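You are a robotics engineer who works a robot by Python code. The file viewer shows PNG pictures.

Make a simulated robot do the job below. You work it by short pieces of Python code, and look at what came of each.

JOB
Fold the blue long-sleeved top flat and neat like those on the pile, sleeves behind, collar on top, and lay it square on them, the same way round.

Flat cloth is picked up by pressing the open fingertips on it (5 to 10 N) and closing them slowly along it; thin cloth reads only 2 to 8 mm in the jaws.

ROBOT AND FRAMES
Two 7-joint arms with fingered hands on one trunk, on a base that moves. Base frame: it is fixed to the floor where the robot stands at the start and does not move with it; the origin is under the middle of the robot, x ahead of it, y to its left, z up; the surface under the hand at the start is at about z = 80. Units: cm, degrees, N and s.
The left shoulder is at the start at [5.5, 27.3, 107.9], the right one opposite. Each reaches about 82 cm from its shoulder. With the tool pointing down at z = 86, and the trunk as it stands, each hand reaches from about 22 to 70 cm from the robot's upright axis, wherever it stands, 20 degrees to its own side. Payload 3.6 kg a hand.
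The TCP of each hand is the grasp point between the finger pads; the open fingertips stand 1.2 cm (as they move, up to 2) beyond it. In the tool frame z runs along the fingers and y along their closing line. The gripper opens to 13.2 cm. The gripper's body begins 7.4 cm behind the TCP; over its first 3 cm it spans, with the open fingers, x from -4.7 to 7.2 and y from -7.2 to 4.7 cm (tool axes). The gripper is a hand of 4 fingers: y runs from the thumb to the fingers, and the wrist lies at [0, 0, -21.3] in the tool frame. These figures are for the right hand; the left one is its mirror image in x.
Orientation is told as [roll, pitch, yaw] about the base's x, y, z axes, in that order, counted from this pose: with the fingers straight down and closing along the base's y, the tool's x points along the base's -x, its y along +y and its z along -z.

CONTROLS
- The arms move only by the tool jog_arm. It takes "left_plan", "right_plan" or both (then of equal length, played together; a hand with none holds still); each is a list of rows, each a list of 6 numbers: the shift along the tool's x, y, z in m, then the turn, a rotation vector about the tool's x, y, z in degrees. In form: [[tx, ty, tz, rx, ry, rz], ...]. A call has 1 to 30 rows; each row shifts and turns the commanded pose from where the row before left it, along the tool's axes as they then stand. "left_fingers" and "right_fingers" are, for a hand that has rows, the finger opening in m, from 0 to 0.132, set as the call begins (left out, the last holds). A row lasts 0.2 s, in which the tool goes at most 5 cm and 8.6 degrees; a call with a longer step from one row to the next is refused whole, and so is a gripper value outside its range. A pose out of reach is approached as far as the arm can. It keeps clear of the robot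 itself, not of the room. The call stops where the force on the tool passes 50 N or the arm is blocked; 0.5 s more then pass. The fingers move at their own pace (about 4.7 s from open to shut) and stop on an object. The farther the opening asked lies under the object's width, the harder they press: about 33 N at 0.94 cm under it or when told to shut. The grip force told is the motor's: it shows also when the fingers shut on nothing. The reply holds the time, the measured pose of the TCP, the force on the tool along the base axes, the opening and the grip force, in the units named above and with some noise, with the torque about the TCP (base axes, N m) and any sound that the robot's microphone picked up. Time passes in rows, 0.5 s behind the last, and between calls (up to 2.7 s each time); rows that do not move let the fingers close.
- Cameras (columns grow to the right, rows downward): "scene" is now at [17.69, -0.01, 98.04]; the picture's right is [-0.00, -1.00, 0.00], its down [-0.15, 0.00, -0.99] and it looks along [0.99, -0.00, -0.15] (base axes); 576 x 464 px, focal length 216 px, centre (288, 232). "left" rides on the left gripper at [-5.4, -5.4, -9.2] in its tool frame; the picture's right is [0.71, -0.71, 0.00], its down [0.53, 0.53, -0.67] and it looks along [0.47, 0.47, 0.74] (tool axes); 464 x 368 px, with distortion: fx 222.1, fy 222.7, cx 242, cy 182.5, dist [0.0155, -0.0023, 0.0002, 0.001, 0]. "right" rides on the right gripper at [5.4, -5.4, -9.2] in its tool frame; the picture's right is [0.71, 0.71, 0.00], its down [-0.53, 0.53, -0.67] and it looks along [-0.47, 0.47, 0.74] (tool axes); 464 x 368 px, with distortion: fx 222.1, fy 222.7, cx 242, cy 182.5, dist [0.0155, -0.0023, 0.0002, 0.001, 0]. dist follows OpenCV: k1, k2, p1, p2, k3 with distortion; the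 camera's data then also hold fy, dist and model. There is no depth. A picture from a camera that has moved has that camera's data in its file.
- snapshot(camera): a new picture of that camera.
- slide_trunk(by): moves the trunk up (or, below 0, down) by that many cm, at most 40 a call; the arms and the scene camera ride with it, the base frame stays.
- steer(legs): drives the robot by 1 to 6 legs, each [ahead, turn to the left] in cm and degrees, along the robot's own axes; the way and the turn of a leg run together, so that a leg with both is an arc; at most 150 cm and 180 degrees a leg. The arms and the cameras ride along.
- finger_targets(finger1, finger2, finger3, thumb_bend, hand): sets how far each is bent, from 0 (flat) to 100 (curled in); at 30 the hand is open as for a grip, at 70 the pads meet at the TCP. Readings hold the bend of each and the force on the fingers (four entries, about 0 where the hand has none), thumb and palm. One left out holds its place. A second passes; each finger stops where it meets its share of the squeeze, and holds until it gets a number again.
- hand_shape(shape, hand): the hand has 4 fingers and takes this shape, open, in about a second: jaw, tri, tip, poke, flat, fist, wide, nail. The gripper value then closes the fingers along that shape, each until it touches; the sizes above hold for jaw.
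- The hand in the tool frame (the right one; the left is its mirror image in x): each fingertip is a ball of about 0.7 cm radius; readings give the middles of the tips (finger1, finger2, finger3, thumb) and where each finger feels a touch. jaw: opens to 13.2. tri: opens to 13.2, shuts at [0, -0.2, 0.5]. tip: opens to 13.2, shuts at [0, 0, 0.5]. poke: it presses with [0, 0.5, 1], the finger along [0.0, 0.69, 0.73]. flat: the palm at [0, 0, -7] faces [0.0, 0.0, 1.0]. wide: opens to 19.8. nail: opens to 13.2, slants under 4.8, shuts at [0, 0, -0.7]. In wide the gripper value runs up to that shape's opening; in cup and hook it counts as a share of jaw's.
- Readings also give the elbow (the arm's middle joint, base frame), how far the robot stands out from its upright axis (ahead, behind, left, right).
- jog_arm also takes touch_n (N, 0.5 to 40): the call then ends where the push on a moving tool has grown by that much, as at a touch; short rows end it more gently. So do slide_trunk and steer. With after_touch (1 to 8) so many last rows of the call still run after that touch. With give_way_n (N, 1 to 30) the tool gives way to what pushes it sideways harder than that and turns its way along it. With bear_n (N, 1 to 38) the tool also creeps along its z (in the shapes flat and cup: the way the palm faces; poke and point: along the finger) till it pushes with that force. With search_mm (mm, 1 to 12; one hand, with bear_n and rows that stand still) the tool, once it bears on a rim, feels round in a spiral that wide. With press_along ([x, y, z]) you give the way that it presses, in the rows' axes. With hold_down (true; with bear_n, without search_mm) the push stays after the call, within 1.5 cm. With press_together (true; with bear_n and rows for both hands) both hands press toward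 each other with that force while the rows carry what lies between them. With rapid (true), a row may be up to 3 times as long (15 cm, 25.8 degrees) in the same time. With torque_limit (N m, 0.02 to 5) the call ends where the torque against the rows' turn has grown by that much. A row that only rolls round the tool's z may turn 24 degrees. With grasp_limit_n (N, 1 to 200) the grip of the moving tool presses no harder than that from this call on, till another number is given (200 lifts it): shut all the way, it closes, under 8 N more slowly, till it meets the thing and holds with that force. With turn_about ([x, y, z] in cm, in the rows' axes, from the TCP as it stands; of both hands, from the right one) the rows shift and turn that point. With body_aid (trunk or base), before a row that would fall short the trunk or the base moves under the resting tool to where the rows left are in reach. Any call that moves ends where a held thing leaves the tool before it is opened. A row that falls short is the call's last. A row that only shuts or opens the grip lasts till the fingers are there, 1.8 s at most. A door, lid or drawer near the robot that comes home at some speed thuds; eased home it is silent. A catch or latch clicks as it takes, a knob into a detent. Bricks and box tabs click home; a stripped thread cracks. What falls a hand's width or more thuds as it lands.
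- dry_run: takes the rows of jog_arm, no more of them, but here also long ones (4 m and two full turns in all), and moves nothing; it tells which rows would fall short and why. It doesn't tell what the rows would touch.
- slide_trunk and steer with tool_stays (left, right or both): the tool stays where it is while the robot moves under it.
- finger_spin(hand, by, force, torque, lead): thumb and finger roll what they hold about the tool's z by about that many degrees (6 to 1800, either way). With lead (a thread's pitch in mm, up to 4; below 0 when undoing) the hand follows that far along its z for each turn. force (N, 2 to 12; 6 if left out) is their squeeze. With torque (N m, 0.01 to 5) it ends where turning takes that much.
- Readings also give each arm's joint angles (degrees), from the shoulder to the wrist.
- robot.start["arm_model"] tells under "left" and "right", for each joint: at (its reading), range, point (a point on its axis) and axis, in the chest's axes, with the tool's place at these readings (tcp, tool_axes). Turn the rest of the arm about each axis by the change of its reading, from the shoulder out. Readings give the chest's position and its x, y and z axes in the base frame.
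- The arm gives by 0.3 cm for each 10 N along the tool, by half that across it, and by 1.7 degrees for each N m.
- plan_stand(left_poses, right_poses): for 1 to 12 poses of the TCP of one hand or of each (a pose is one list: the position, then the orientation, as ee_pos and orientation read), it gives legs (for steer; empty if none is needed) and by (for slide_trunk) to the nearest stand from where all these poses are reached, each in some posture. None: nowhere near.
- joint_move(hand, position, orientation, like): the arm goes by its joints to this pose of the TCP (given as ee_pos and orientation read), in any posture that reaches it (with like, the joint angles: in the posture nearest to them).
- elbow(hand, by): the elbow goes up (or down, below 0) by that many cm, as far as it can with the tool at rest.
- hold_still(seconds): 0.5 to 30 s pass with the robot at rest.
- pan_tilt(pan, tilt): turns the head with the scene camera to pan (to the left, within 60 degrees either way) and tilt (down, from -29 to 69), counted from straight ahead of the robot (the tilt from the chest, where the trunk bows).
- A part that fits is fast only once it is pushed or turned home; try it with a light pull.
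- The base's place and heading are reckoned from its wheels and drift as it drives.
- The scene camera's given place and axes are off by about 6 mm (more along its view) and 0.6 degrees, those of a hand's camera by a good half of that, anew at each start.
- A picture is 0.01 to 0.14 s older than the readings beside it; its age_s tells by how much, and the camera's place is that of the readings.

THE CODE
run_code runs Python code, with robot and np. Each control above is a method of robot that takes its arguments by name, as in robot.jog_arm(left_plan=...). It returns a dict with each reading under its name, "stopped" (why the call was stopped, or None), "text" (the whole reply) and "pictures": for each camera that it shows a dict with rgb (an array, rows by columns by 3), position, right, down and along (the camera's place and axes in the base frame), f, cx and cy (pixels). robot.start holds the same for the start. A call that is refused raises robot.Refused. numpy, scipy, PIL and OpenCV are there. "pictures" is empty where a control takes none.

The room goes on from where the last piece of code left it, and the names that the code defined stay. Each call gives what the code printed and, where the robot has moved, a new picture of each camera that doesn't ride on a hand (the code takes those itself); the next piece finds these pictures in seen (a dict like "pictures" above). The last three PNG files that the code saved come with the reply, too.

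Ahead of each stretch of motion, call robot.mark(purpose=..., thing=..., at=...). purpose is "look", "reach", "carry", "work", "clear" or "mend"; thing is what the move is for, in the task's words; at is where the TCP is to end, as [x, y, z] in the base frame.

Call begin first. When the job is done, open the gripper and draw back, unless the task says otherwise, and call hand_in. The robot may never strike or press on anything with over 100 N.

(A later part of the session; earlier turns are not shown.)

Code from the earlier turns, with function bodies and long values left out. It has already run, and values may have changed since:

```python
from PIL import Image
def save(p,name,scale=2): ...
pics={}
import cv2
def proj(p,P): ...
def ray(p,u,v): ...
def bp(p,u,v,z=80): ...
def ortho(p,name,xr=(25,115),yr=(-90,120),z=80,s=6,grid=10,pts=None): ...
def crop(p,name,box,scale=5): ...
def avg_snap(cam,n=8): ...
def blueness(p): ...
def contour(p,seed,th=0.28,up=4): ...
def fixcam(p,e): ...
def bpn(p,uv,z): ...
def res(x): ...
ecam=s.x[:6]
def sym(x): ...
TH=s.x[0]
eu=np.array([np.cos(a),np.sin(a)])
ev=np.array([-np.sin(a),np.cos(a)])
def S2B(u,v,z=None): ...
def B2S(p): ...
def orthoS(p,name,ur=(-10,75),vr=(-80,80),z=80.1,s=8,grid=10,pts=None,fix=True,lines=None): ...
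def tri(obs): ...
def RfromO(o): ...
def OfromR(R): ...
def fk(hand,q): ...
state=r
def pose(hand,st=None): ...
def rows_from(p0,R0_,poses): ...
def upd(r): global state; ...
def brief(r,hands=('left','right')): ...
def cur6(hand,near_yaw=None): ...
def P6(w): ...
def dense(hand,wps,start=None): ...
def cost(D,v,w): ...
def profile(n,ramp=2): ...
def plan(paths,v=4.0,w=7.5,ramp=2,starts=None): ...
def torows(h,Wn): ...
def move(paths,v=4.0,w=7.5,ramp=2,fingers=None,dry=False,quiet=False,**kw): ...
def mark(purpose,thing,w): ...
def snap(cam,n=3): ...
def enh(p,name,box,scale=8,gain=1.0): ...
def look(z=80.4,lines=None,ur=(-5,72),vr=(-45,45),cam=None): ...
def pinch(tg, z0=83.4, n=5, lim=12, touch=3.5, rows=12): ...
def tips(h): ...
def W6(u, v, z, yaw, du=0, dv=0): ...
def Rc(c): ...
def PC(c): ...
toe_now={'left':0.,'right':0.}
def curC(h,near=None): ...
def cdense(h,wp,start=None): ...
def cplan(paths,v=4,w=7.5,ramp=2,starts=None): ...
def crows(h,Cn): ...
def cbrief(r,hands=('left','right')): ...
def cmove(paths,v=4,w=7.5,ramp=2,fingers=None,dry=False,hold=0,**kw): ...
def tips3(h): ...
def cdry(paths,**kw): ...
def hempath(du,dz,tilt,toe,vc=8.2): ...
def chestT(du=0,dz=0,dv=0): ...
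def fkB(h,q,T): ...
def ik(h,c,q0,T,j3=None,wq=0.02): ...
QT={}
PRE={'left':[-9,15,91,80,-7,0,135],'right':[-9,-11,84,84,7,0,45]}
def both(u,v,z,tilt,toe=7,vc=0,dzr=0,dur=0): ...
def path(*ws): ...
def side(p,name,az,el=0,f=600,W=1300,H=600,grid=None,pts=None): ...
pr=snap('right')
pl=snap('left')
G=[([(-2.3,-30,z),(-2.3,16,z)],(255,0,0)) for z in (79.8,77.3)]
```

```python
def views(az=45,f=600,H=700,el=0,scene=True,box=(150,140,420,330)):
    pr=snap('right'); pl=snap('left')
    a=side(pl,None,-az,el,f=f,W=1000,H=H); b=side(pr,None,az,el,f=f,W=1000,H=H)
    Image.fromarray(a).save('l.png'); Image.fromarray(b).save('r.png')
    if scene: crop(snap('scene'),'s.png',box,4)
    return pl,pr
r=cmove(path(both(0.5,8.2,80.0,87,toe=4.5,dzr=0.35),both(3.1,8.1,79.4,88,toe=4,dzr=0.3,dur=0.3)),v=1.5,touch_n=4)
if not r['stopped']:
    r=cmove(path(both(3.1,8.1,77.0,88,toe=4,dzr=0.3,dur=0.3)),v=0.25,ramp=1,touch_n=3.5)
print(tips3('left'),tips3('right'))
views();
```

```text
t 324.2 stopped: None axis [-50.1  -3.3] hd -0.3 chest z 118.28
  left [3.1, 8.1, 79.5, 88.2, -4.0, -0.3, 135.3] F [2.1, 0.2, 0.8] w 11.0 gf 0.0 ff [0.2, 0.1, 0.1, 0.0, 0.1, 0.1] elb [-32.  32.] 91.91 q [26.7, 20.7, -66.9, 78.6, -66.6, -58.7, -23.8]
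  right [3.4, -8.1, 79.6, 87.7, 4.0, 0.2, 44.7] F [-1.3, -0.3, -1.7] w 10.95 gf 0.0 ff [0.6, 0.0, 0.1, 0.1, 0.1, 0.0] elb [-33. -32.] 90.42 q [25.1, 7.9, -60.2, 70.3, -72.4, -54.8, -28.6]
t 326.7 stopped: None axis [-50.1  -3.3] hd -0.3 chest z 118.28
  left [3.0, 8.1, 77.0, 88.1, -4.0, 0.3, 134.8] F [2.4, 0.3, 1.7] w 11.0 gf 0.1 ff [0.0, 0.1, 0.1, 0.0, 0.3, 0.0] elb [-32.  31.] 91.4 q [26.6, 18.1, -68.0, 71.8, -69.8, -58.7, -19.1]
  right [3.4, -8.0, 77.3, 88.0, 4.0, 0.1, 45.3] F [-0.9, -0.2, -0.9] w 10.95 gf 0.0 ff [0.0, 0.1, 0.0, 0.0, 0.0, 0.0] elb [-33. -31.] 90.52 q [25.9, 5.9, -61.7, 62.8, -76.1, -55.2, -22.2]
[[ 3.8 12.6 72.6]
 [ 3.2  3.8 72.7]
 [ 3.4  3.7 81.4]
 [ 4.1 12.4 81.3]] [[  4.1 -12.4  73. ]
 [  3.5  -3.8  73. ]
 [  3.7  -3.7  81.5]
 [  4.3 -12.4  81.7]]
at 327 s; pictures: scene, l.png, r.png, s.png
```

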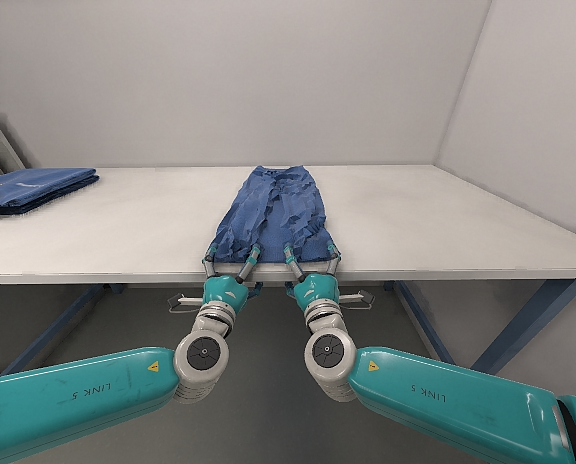

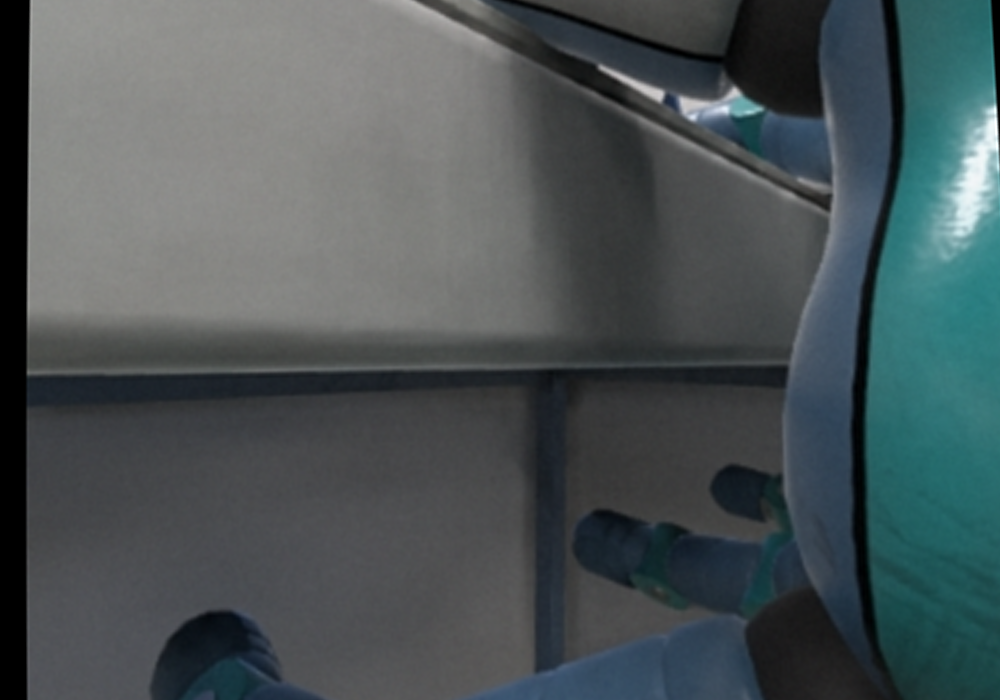

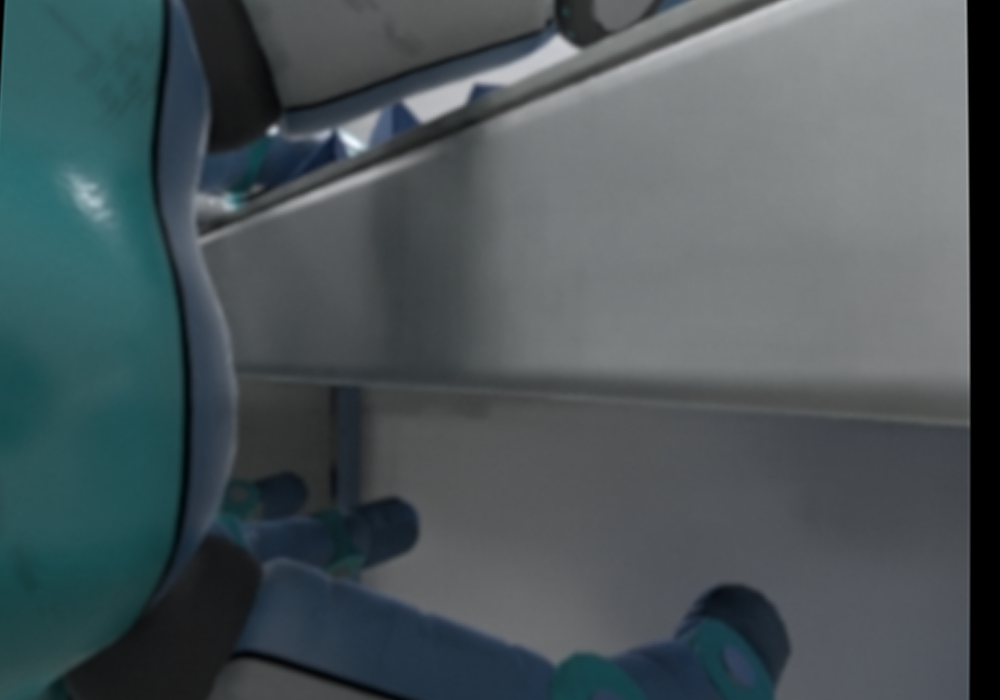

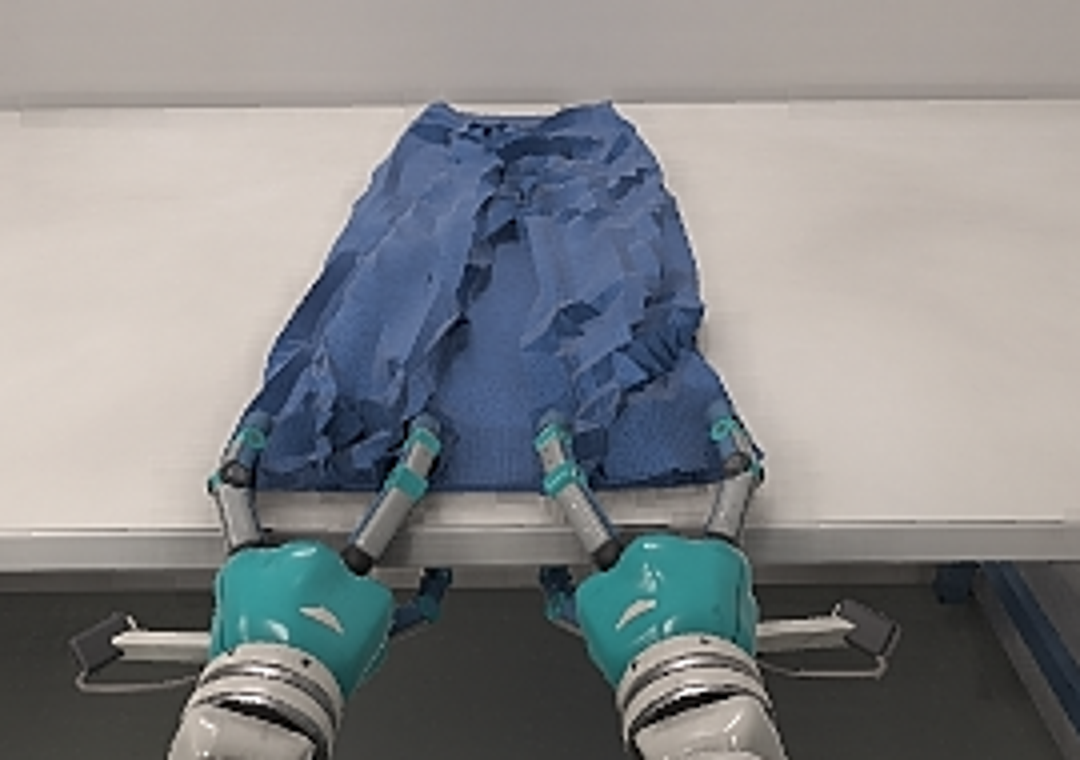

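```python
F0={h:np.array(state[h+'_contact_force']) for h in ('left','right')}
r=cmove(path(both(2.7,8.1,76.9,81,toe=4,dzr=0.3,dur=0.3),both(2.7,8.1,76.0,80,toe=4,dzr=0.3,dur=0.3)),v=0.15,w=3,ramp=1,touch_n=3)
print(tips3('left'),tips3('right'))
views();
```

```text
t 329.2 stopped: stopped in row 9 (left hand): the force on the tool changed by as much as was asked; the commanded pose now lies on the row's line, as far along as the tool got axis [-50.1  -3.3] hd -0.3 chest z 118.27
  left [2.7, 8.1, 76.5, 80.4, -4.0, -0.2, 135.1] F [2.3, 0.3, 2.9] w 11.15 gf 0.0 ff [0.0, 0.0, 0.0, 0.0, 0.0, 0.0] elb [-32.  32.] 91.71 q [26.3, 20.4, -66.6, 78.6, -58.3, -56.2, -28.9]
  right [3.1, -8.0, 76.7, 80.2, 4.0, -0.3, 44.8] F [0.0, -0.4, -0.5] w 11.03 gf 0.0 ff [0.0, 0.0, 0.1, 0.0, 0.1, 0.1] elb [-34. -32.] 90.11 q [24.0, 6.6, -58.3, 69.3, -65.2, -52.1, -34.4]
  >> stopped in row 9 (left hand): the force on the tool changed by as much as was asked; the commanded pose now lies on the row's line, as far along as the tool got
[[ 2.9 12.6 72. ]
 [ 2.2  3.7 72.2]
 [ 3.7  3.6 80.8]
 [ 4.2 12.4 80.7]] [[  3.1 -12.4  72.3]
 [  2.6  -3.8  72.4]
 [  4.   -3.6  80.9]
 [  4.6 -12.3  80.9]]
at 329 s; pictures: scene, l.png, r.png, s.png
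```

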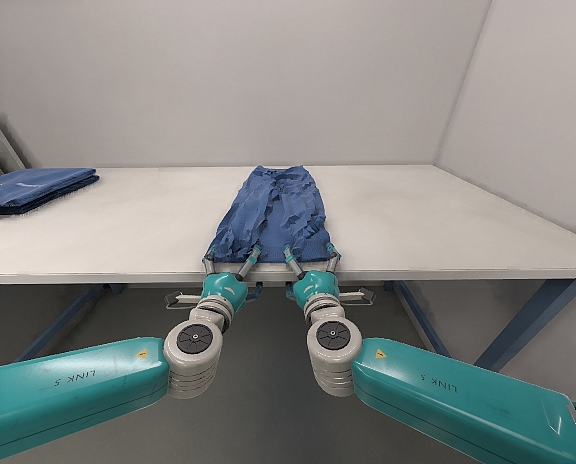

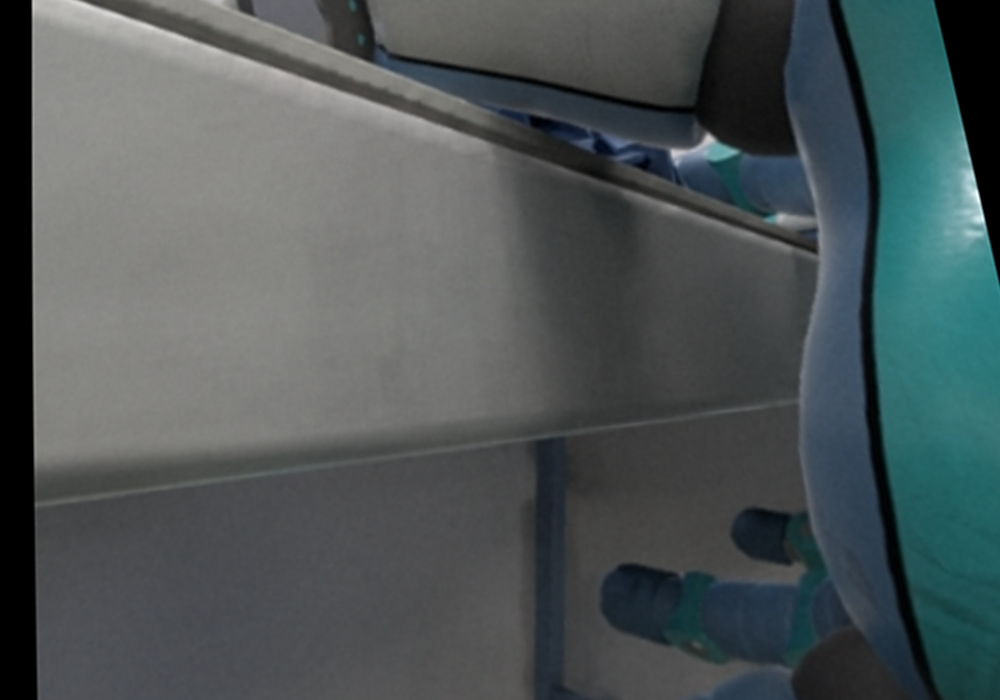

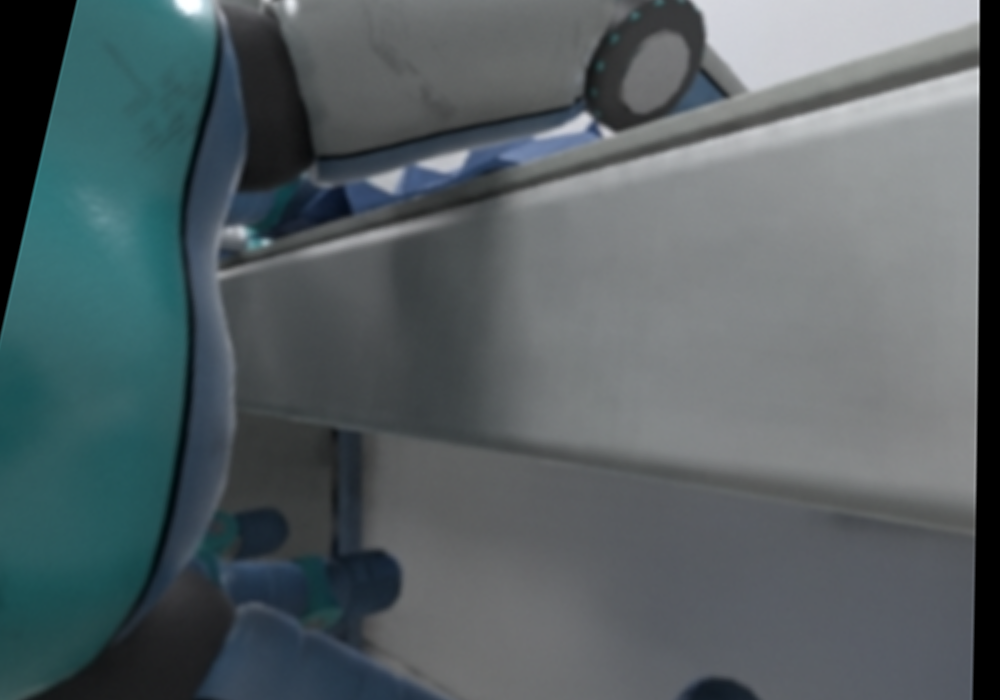

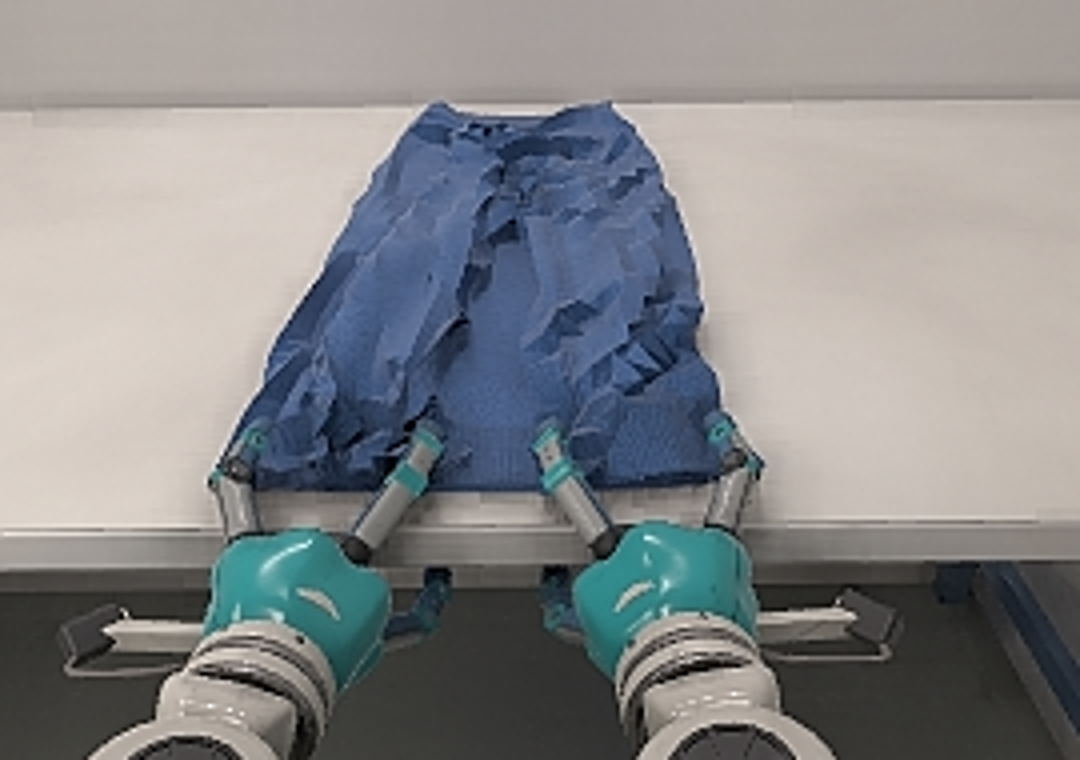

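```python
mark('work','draw the hem of the blue top over the table edge',[-3,0,76.5])
L=curC('left',135); R_=curC('right',45)
def sh(c,du=0,dv=0,dz=0,dt=0): c=np.array(c,float); c[:4]+=[du,dv,dz,dt]; return c
r=cmove({'left':[sh(L,0,0,-0.25),sh(L,-2.5,0,-0.25)],'right':[sh(R_,0,0,-0.32),sh(R_,-2.5,0,-0.32)]},v=0.4,ramp=1)
print(tips3('left'),tips3('right'))
views();
```

```text
t 331.5 stopped: None axis [-50.1  -3.3] hd -0.3 chest z 118.27
  left [0.4, 8.0, 76.5, 80.5, -4.0, -0.1, 135.2] F [5.9, 0.6, 6.3] w 11.05 gf 0.1 ff [0.0, 0.0, 0.0, 0.0, 0.1, 0.0] elb [-34.  33.] 91.19 q [23.7, 21.2, -67.2, 82.5, -59.5, -58.4, -30.2]
  right [0.7, -8.1, 76.5, 80.3, 4.0, -0.4, 44.7] F [2.7, -0.4, 3.1] w 10.97 gf 0.1 ff [0.0, 0.0, 0.0, 0.1, 0.0, 0.0] elb [-35. -32.] 89.4 q [20.8, 7.6, -59.4, 73.4, -66.4, -54.1, -35.5]
[[ 0.7 12.5 72. ]
 [-0.   3.6 72.2]
 [ 1.5  3.6 80.7]
 [ 2.  12.3 80.7]] [[  0.8 -12.5  72.1]
 [  0.2  -3.9  72.2]
 [  1.6  -3.7  80.7]
 [  2.2 -12.4  80.7]]
at 332 s; pictures: scene, l.png, r.png, s.png
```

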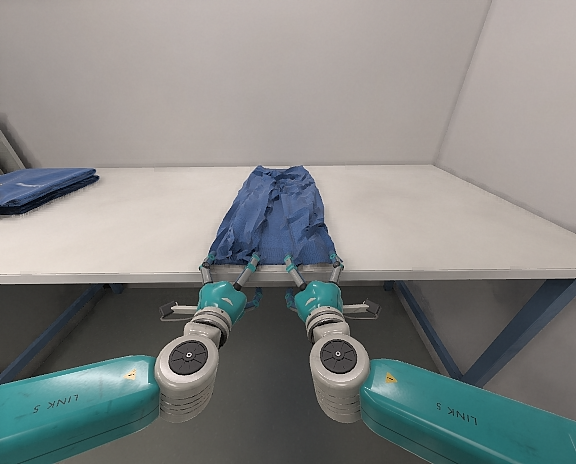

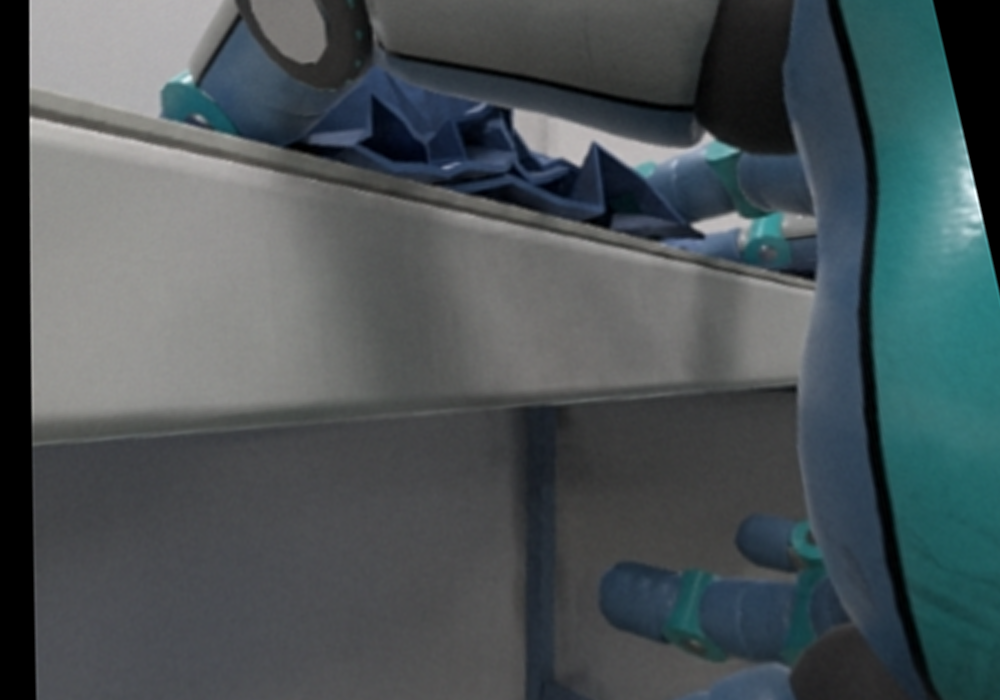

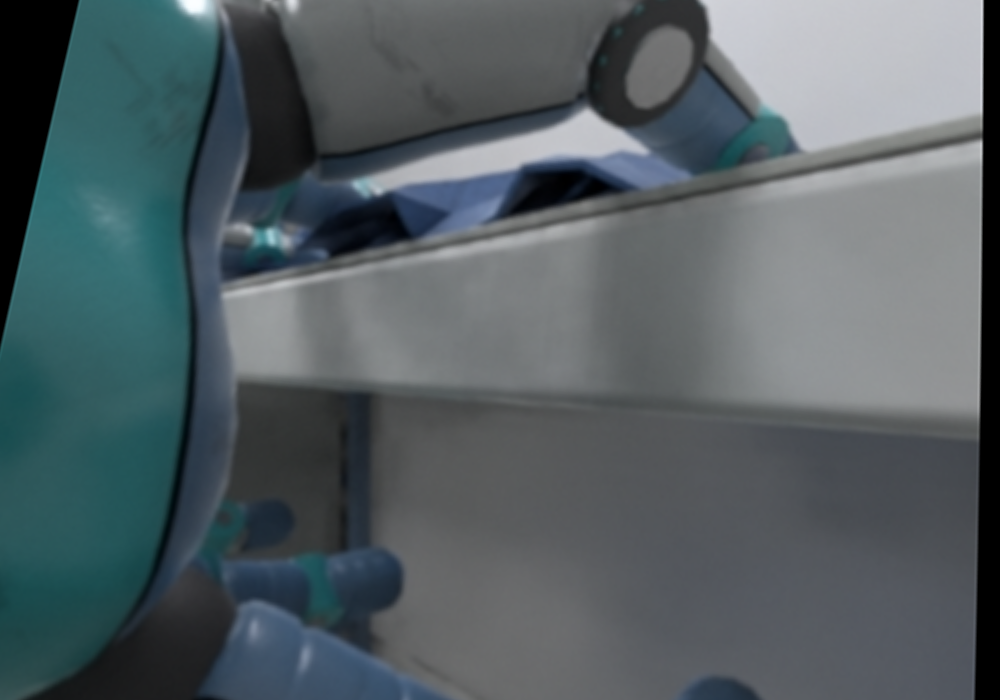

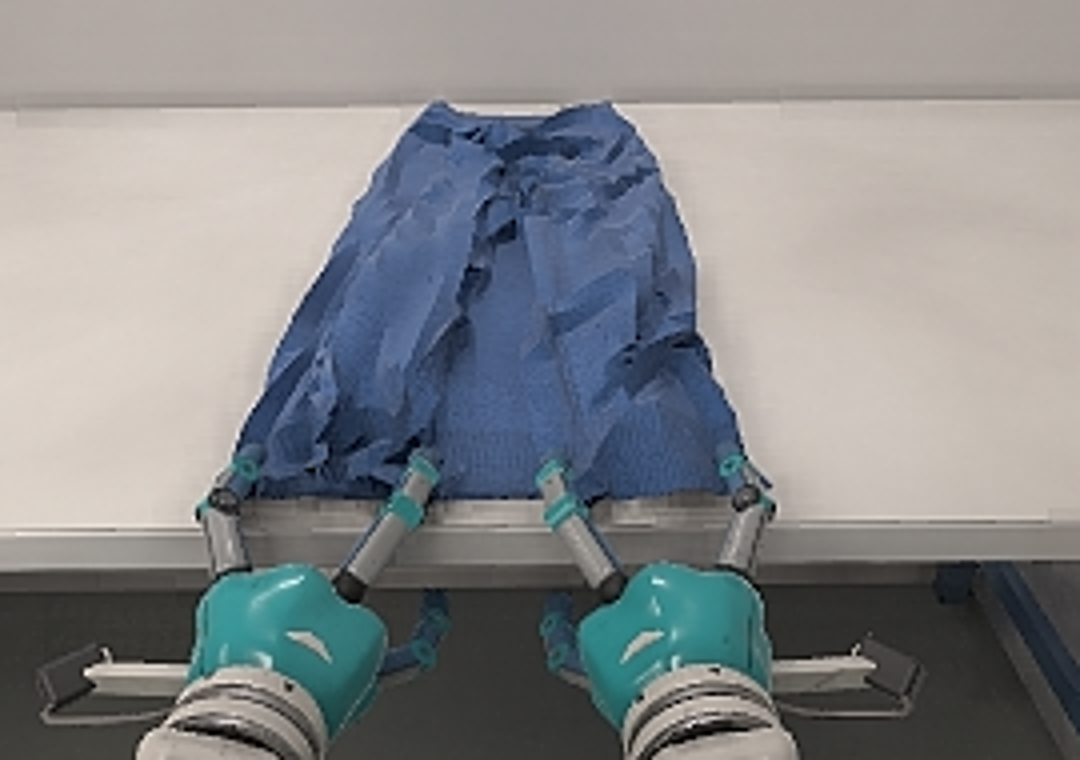

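```python
p=snap('scene'); pics['s_d1']=p
orthoS(p,'o1.png',ur=(-6,30),vr=(-22,22),z=80.3,s=26,grid=5,pts=[t for h in ('left','right') for t in tips3(h)[2:]])
enh(p,'s.png',(185,215,360,290),7)
```

```text
at 332 s; pictures: o1.png, s.png
```

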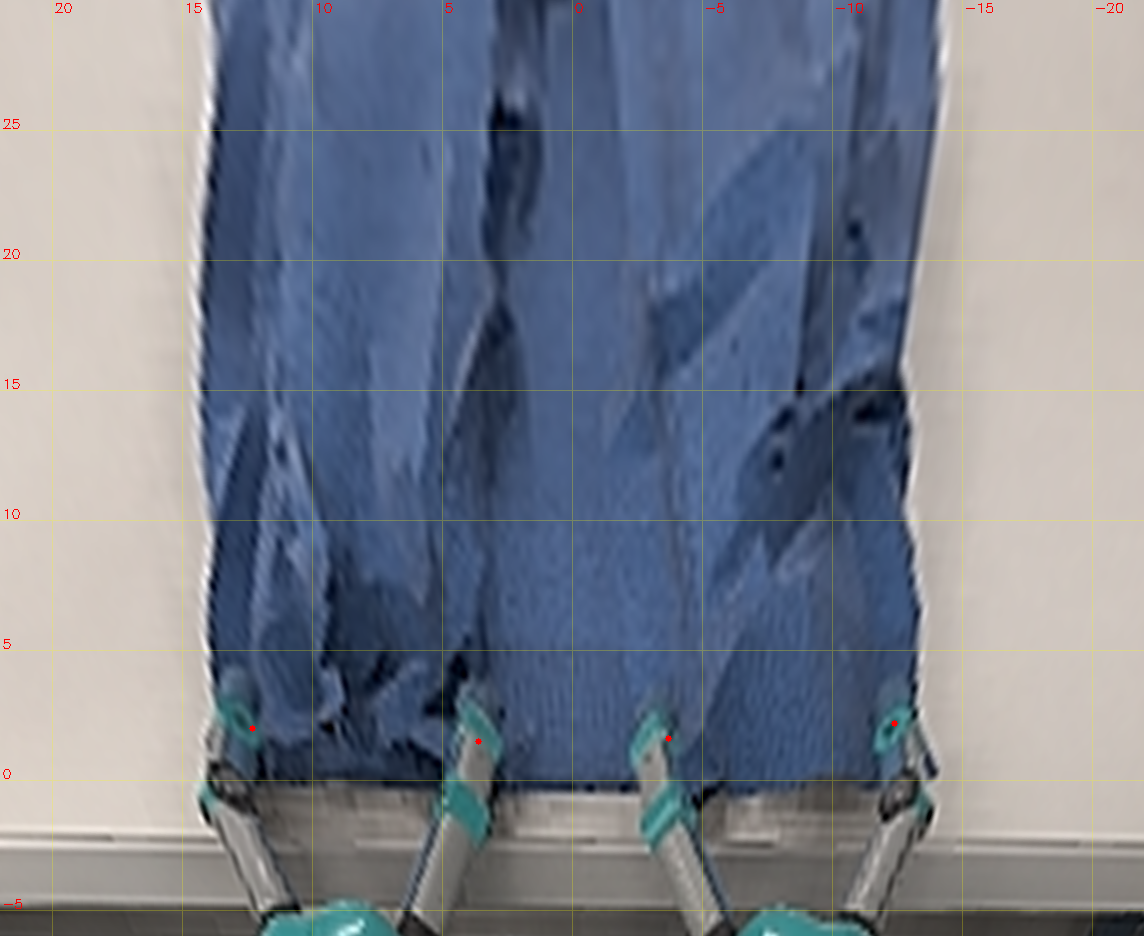

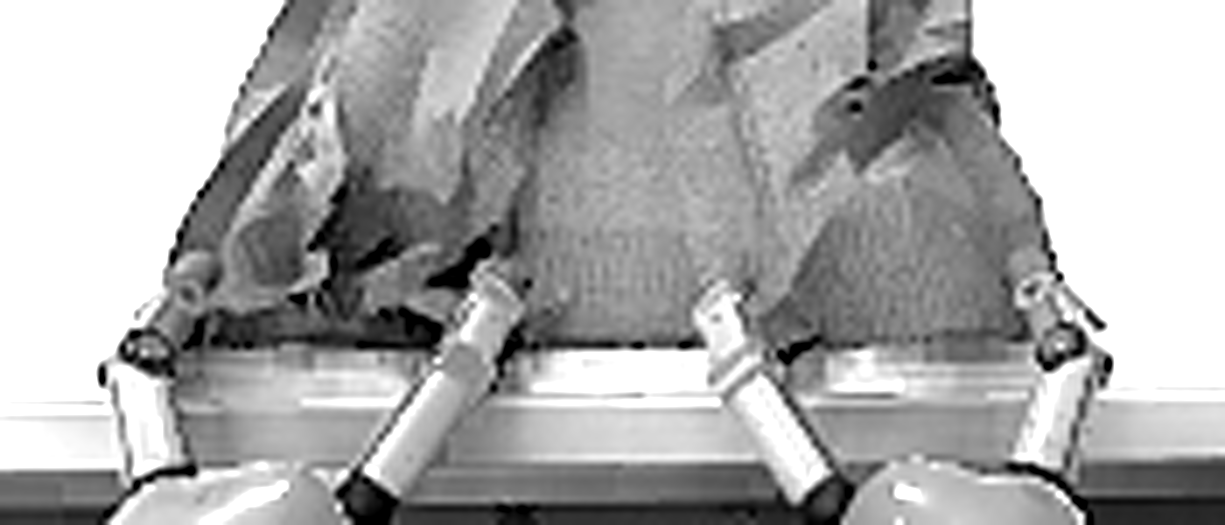

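```python
L=curC('left',135); R_=curC('right',45)
r=cmove({'left':[sh(L,0,0,-0.65)],'right':[sh(R_,0,0,-0.65)]},v=0.2,ramp=1)
rows={h:[list(np.r_[pose(h)[1].T@np.r_[-eu*0.0015,0],0,0,0])]*9 for h in ('left','right')}
r=upd(robot.jog_arm(left_plan=rows['left'],right_plan=rows['right'])); cbrief(r)
p=snap('scene'); pics['s_d2']=p
orthoS(p,'o1.png',ur=(-6,30),vr=(-22,22),z=80.3,s=26,grid=5,pts=[t for h in ('left','right') for t in tips3(h)[2:]])
views(scene=False); print(tips3('left'),tips3('right'))
```

```text
t 333.2 stopped: None axis [-50.1  -3.3] hd -0.3 chest z 118.27
  left [0.4, 8.0, 76.3, 81.1, -4.0, 0.0, 135.3] F [5.3, 0.8, 14.8] w 11.05 gf 0.1 ff [0.1, 0.0, 0.0, 0.0, 0.0, 0.0] elb [-34.  33.] 91.11 q [23.7, 20.8, -67.3, 81.2, -60.7, -58.3, -28.9]
  right [0.7, -8.1, 76.3, 80.8, 4.0, -0.3, 44.4] F [3.1, -1.7, 11.8] w 11.1 gf 0.0 ff [0.1, 0.0, 0.1, 0.0, 0.1, 0.1] elb [-35. -32.] 89.39 q [21.0, 7.2, -59.6, 72.1, -67.6, -54.0, -33.7]
t 335.6 stopped: None axis [-50.1  -3.3] hd -0.3 chest z 118.28
  left [-0.7, 8.1, 76.4, 80.9, -4.0, 0.0, 135.1] F [10.1, 0.6, 15.6] w 11.0 gf 0.0 ff [0.1, 0.1, 0.0, 0.0, 0.1, 0.0] elb [-34.  33.] 90.88 q [22.3, 21.5, -67.7, 83.7, -61.0, -59.3, -30.1]
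  right [-0.4, -8.1, 76.4, 80.6, 4.0, -0.3, 44.6] F [7.3, 0.0, 12.0] w 10.85 gf 0.1 ff [0.1, 0.0, 0.1, 0.0, 0.0, 0.0] elb [-36. -33.] 89.1 q [19.4, 7.8, -60.1, 74.7, -67.7, -54.9, -35.3]
[[-0.5 12.6 71.9]
 [-1.2  3.7 72.1]
 [ 0.2  3.5 80.6]
 [ 0.8 12.4 80.6]] [[ -0.4 -12.4  72. ]
 [ -0.9  -3.8  72.1]
 [  0.4  -3.7  80.7]
 [  1.  -12.4  80.6]]
at 336 s; pictures: scene, o1.png, l.png, r.png
```

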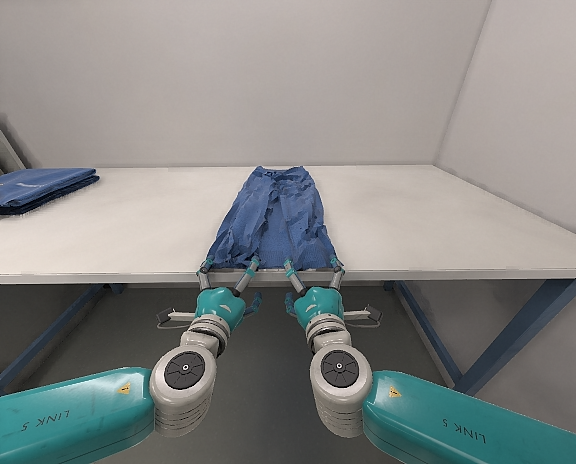

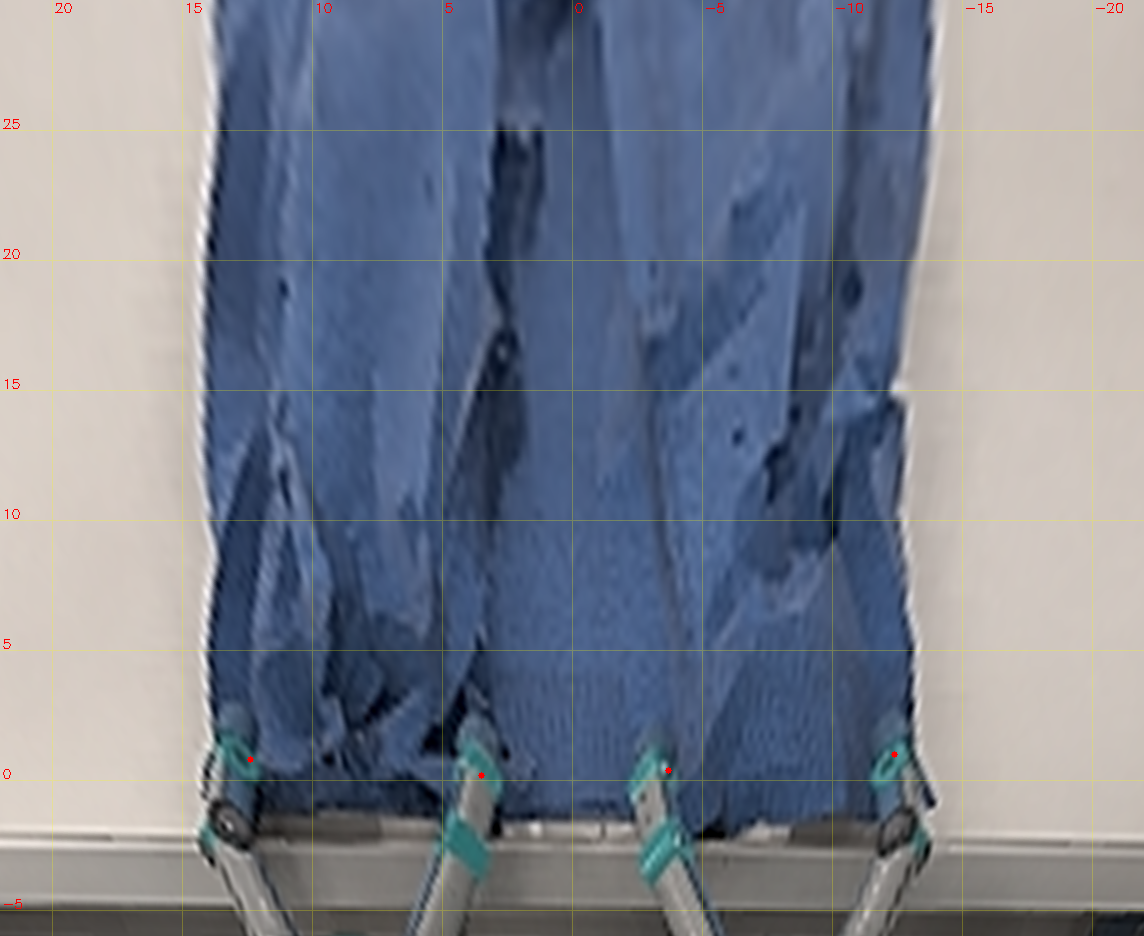

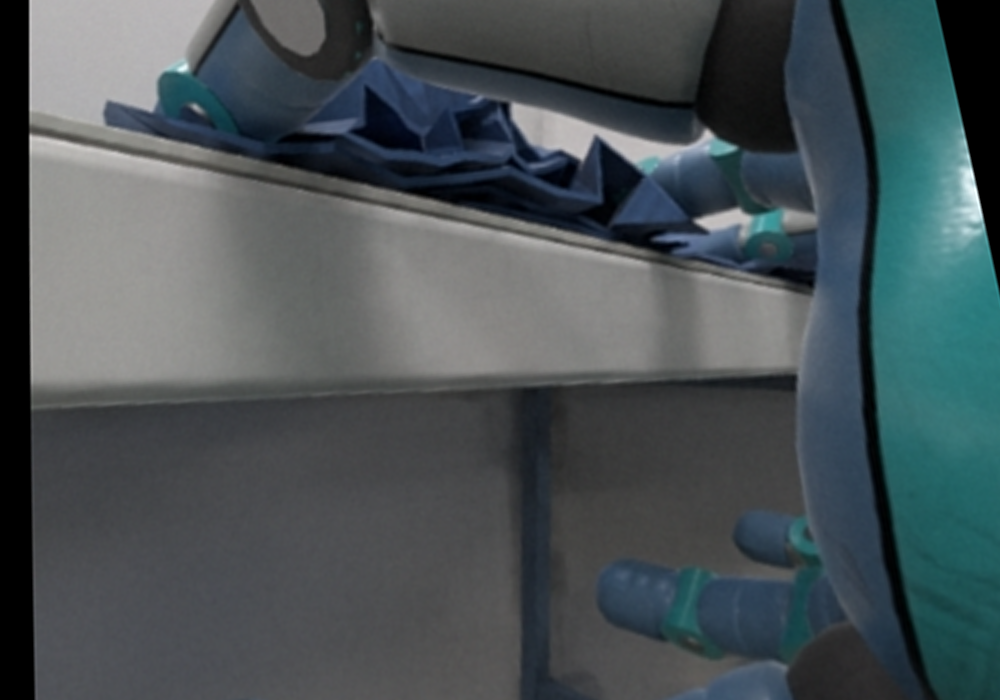

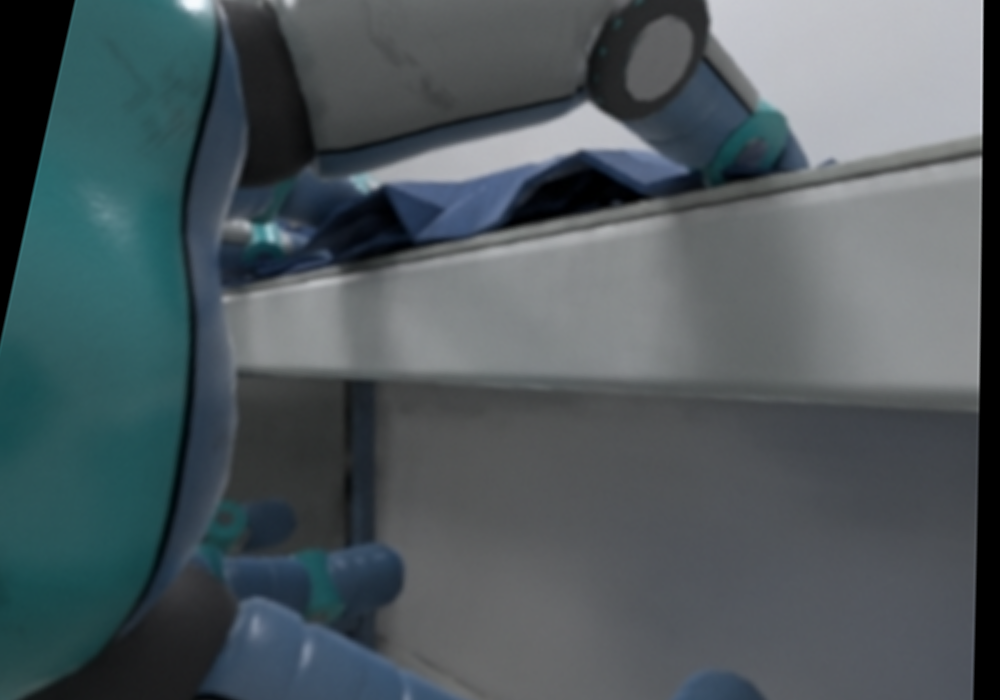

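```python
def slide(d,step=0.2):
    n=int(np.ceil(abs(d)/step)); a={h+'_plan':[[float(x) for x in np.r_[pose(h)[1].T@np.r_[eu*d/n/100,0],0,0,0]]]*n for h in ('left','right')}
    r=upd(robot.jog_arm(**a)); cbrief(r); return r
r=slide(-1.7)
r=cmove(path(both(-2.0,8.1,79.3,86,toe=4,dzr=0.2,dur=0.3),both(2.2,8.1,79.5,87,toe=4,dzr=0.2,dur=0.3),both(2.7,8.1,77.3,81,toe=4,dzr=0.2,dur=0.3)),v=1.5,w=4,ramp=1)
p=snap('scene'); pics['s_d3']=p
orthoS(p,'o1.png',ur=(-8,30),vr=(-22,22),z=80.3,s=26,grid=5,pts=[t for h in ('left','right') for t in tips3(h)[2:]])
views(scene=False); print(tips3('left'),tips3('right'))
```

```text
t 337.9 stopped: None axis [-50.1  -3.3] hd -0.3 chest z 118.29
  left [-2.4, 8.0, 76.4, 80.9, -4.0, -0.1, 135.2] F [10.9, 0.3, 16.3] w 10.97 gf 0.1 ff [0.1, 0.0, 0.0, 0.0, 0.0, 0.1] elb [-35.  34.] 90.63 q [20.4, 22.2, -68.2, 86.5, -62.0, -60.7, -31.0]
  right [-2.2, -8.1, 76.4, 80.7, 4.0, -0.4, 44.6] F [6.9, 0.4, 11.6] w 11.0 gf 0.0 ff [0.0, 0.0, 0.0, 0.0, 0.1, 0.0] elb [-37. -33.] 88.7 q [17.1, 8.5, -61.0, 77.7, -68.6, -56.2, -36.3]
t 340.8 stopped: None axis [-50.1  -3.3] hd -0.3 chest z 118.25
  left [2.1, 8.1, 76.6, 80.3, -4.0, 0.0, 134.8] F [1.4, 0.6, 4.6] w 11.15 gf 0.1 ff [0.0, 0.0, 0.0, 0.1, 0.0, 0.0] elb [-33.  32.] 91.5 q [25.5, 20.7, -66.5, 80.1, -58.1, -56.8, -30.2]
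  right [2.7, -8.1, 76.8, 80.7, 4.0, 0.1, 45.4] F [-0.2, -0.6, -0.7] w 10.82 gf 0.0 ff [0.0, 0.0, 0.0, 0.1, 0.0, 0.0] elb [-34. -32.] 89.91 q [23.1, 6.8, -58.0, 70.2, -66.5, -51.8, -34.9]
[[ 2.3 12.6 72.1]
 [ 1.6  3.8 72.3]
 [ 3.   3.6 80.8]
 [ 3.7 12.4 80.8]] [[  2.8 -12.5  72.5]
 [  2.2  -3.8  72.4]
 [  3.6  -3.6  80.9]
 [  4.2 -12.3  81.1]]
at 341 s; pictures: scene, o1.png, l.png, r.png
```

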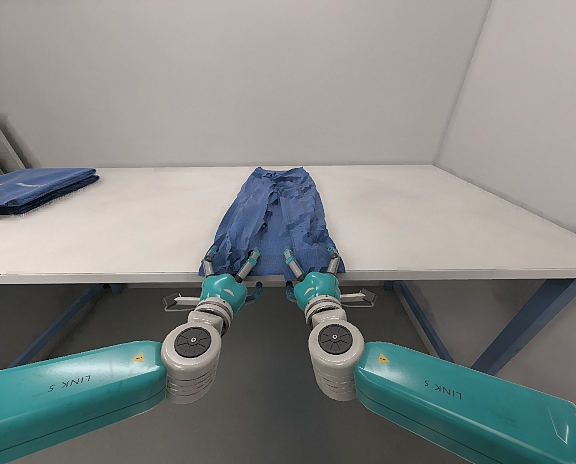

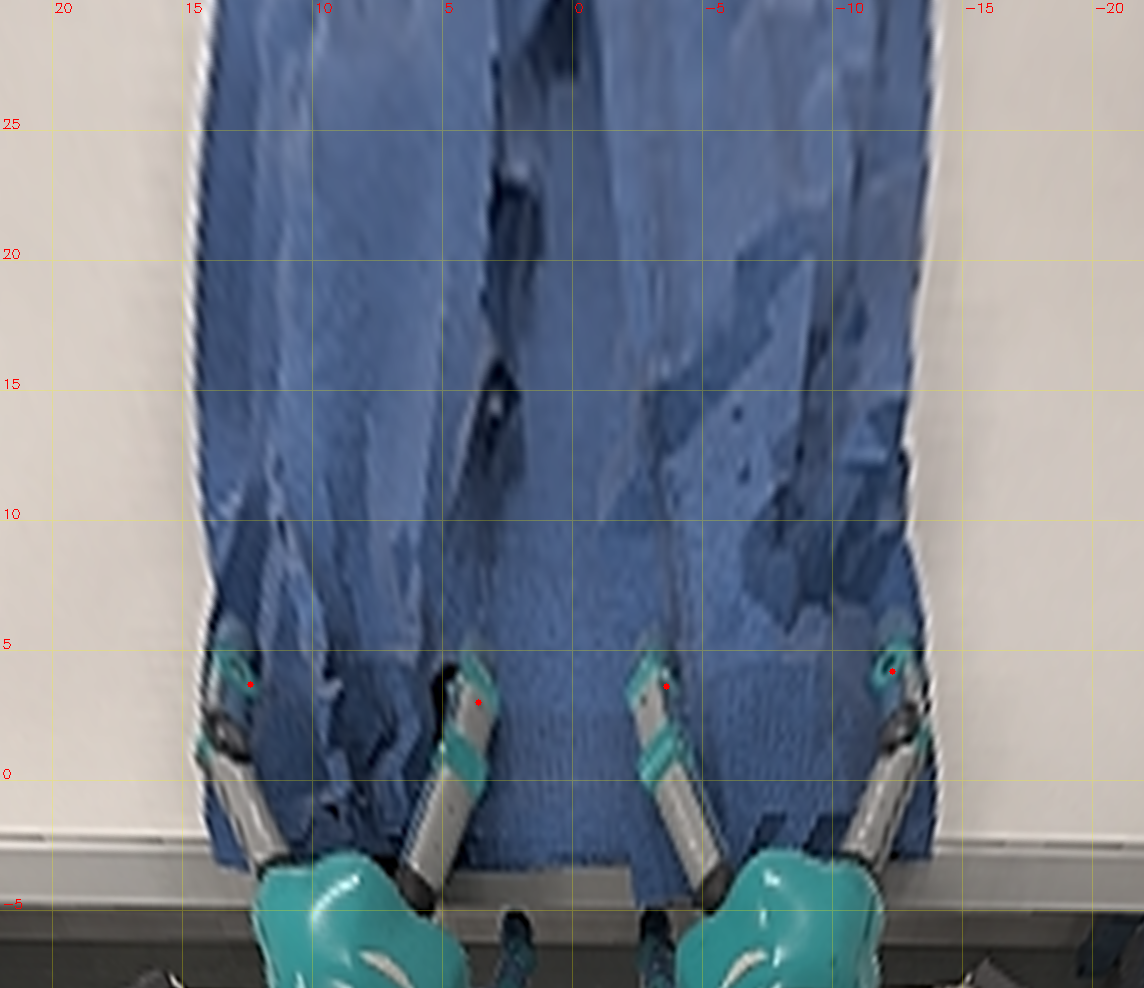

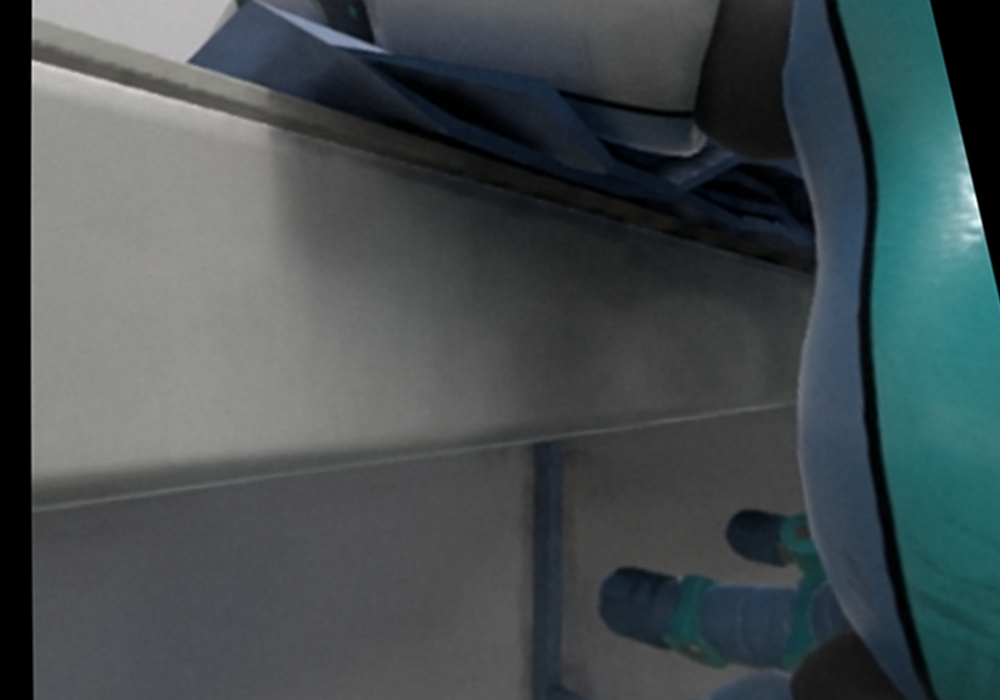

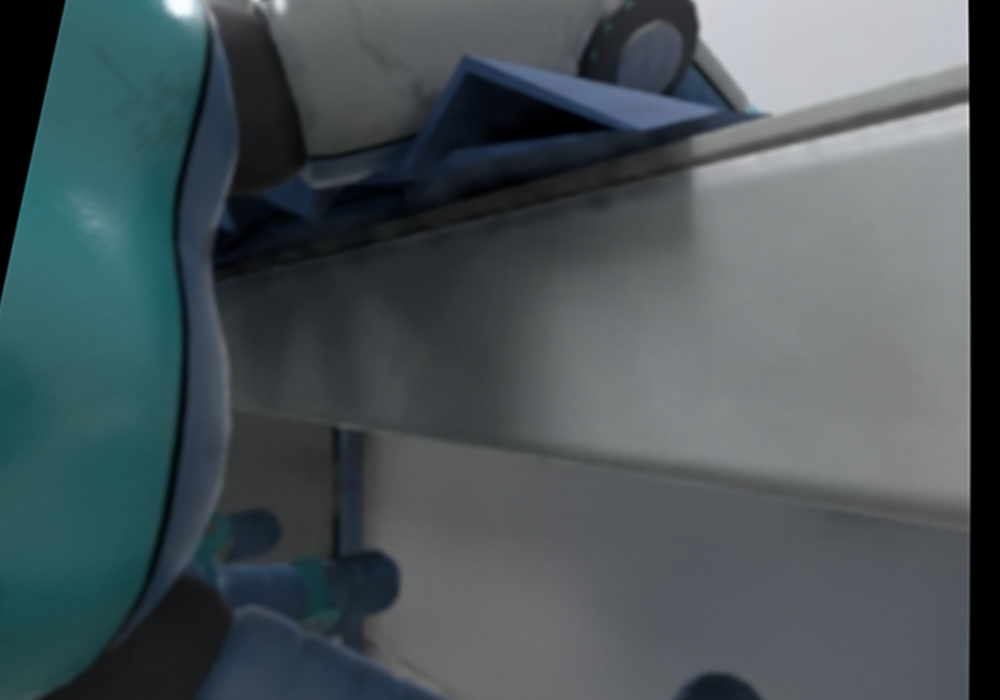

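```python
def wrows(h,d,n): return [[float(x) for x in np.r_[pose(h)[1].T@np.r_[d[0]*eu+d[1]*ev,d[2]]/n/100,0,0,0]]]*n
r=upd(robot.jog_arm(left_plan=wrows('left',[0,0,-0.65],4)+wrows('left',[-4.9,0,0],22),right_plan=wrows('right',[0,0,-1.0],4)+wrows('right',[-5.0,0,0],22))); cbrief(r)
p=snap('scene'); pics['s_d4']=p
orthoS(p,'o1.png',ur=(-12,26),vr=(-22,22),z=80.3,s=26,grid=5,pts=[t for h in ('left','right') for t in tips3(h)[2:]])
views(scene=False); print(tips3('left'),tips3('right'))
```

```text
t 346.7 stopped: None axis [-50.1  -3.3] hd -0.3 chest z 118.25
  left [-2.3, 8.1, 76.4, 80.7, -4.0, 0.0, 134.6] F [9.4, 0.5, 12.8] w 10.93 gf 0.0 ff [0.0, 0.0, 0.0, 0.0, 0.0, 0.1] elb [-35.  34.] 90.61 q [20.4, 22.3, -68.1, 86.5, -61.7, -60.6, -31.7]
  right [-1.9, -7.8, 76.4, 81.0, 4.0, 0.2, 45.2] F [5.1, -0.1, 9.2] w 10.95 gf 0.0 ff [0.0, 0.0, 0.0, 0.1, 0.1, 0.0] elb [-37. -33.] 88.69 q [17.3, 8.1, -60.5, 76.9, -69.4, -55.2, -36.4]
[[-2.1 12.6 71.9]
 [-2.8  3.8 72. ]
 [-1.4  3.6 80.6]
 [-0.8 12.4 80.6]] [[ -1.7 -12.2  72. ]
 [ -2.4  -3.6  72. ]
 [ -1.   -3.3  80.6]
 [ -0.4 -12.1  80.6]]
at 347 s; pictures: scene, o1.png, l.png, r.png
```

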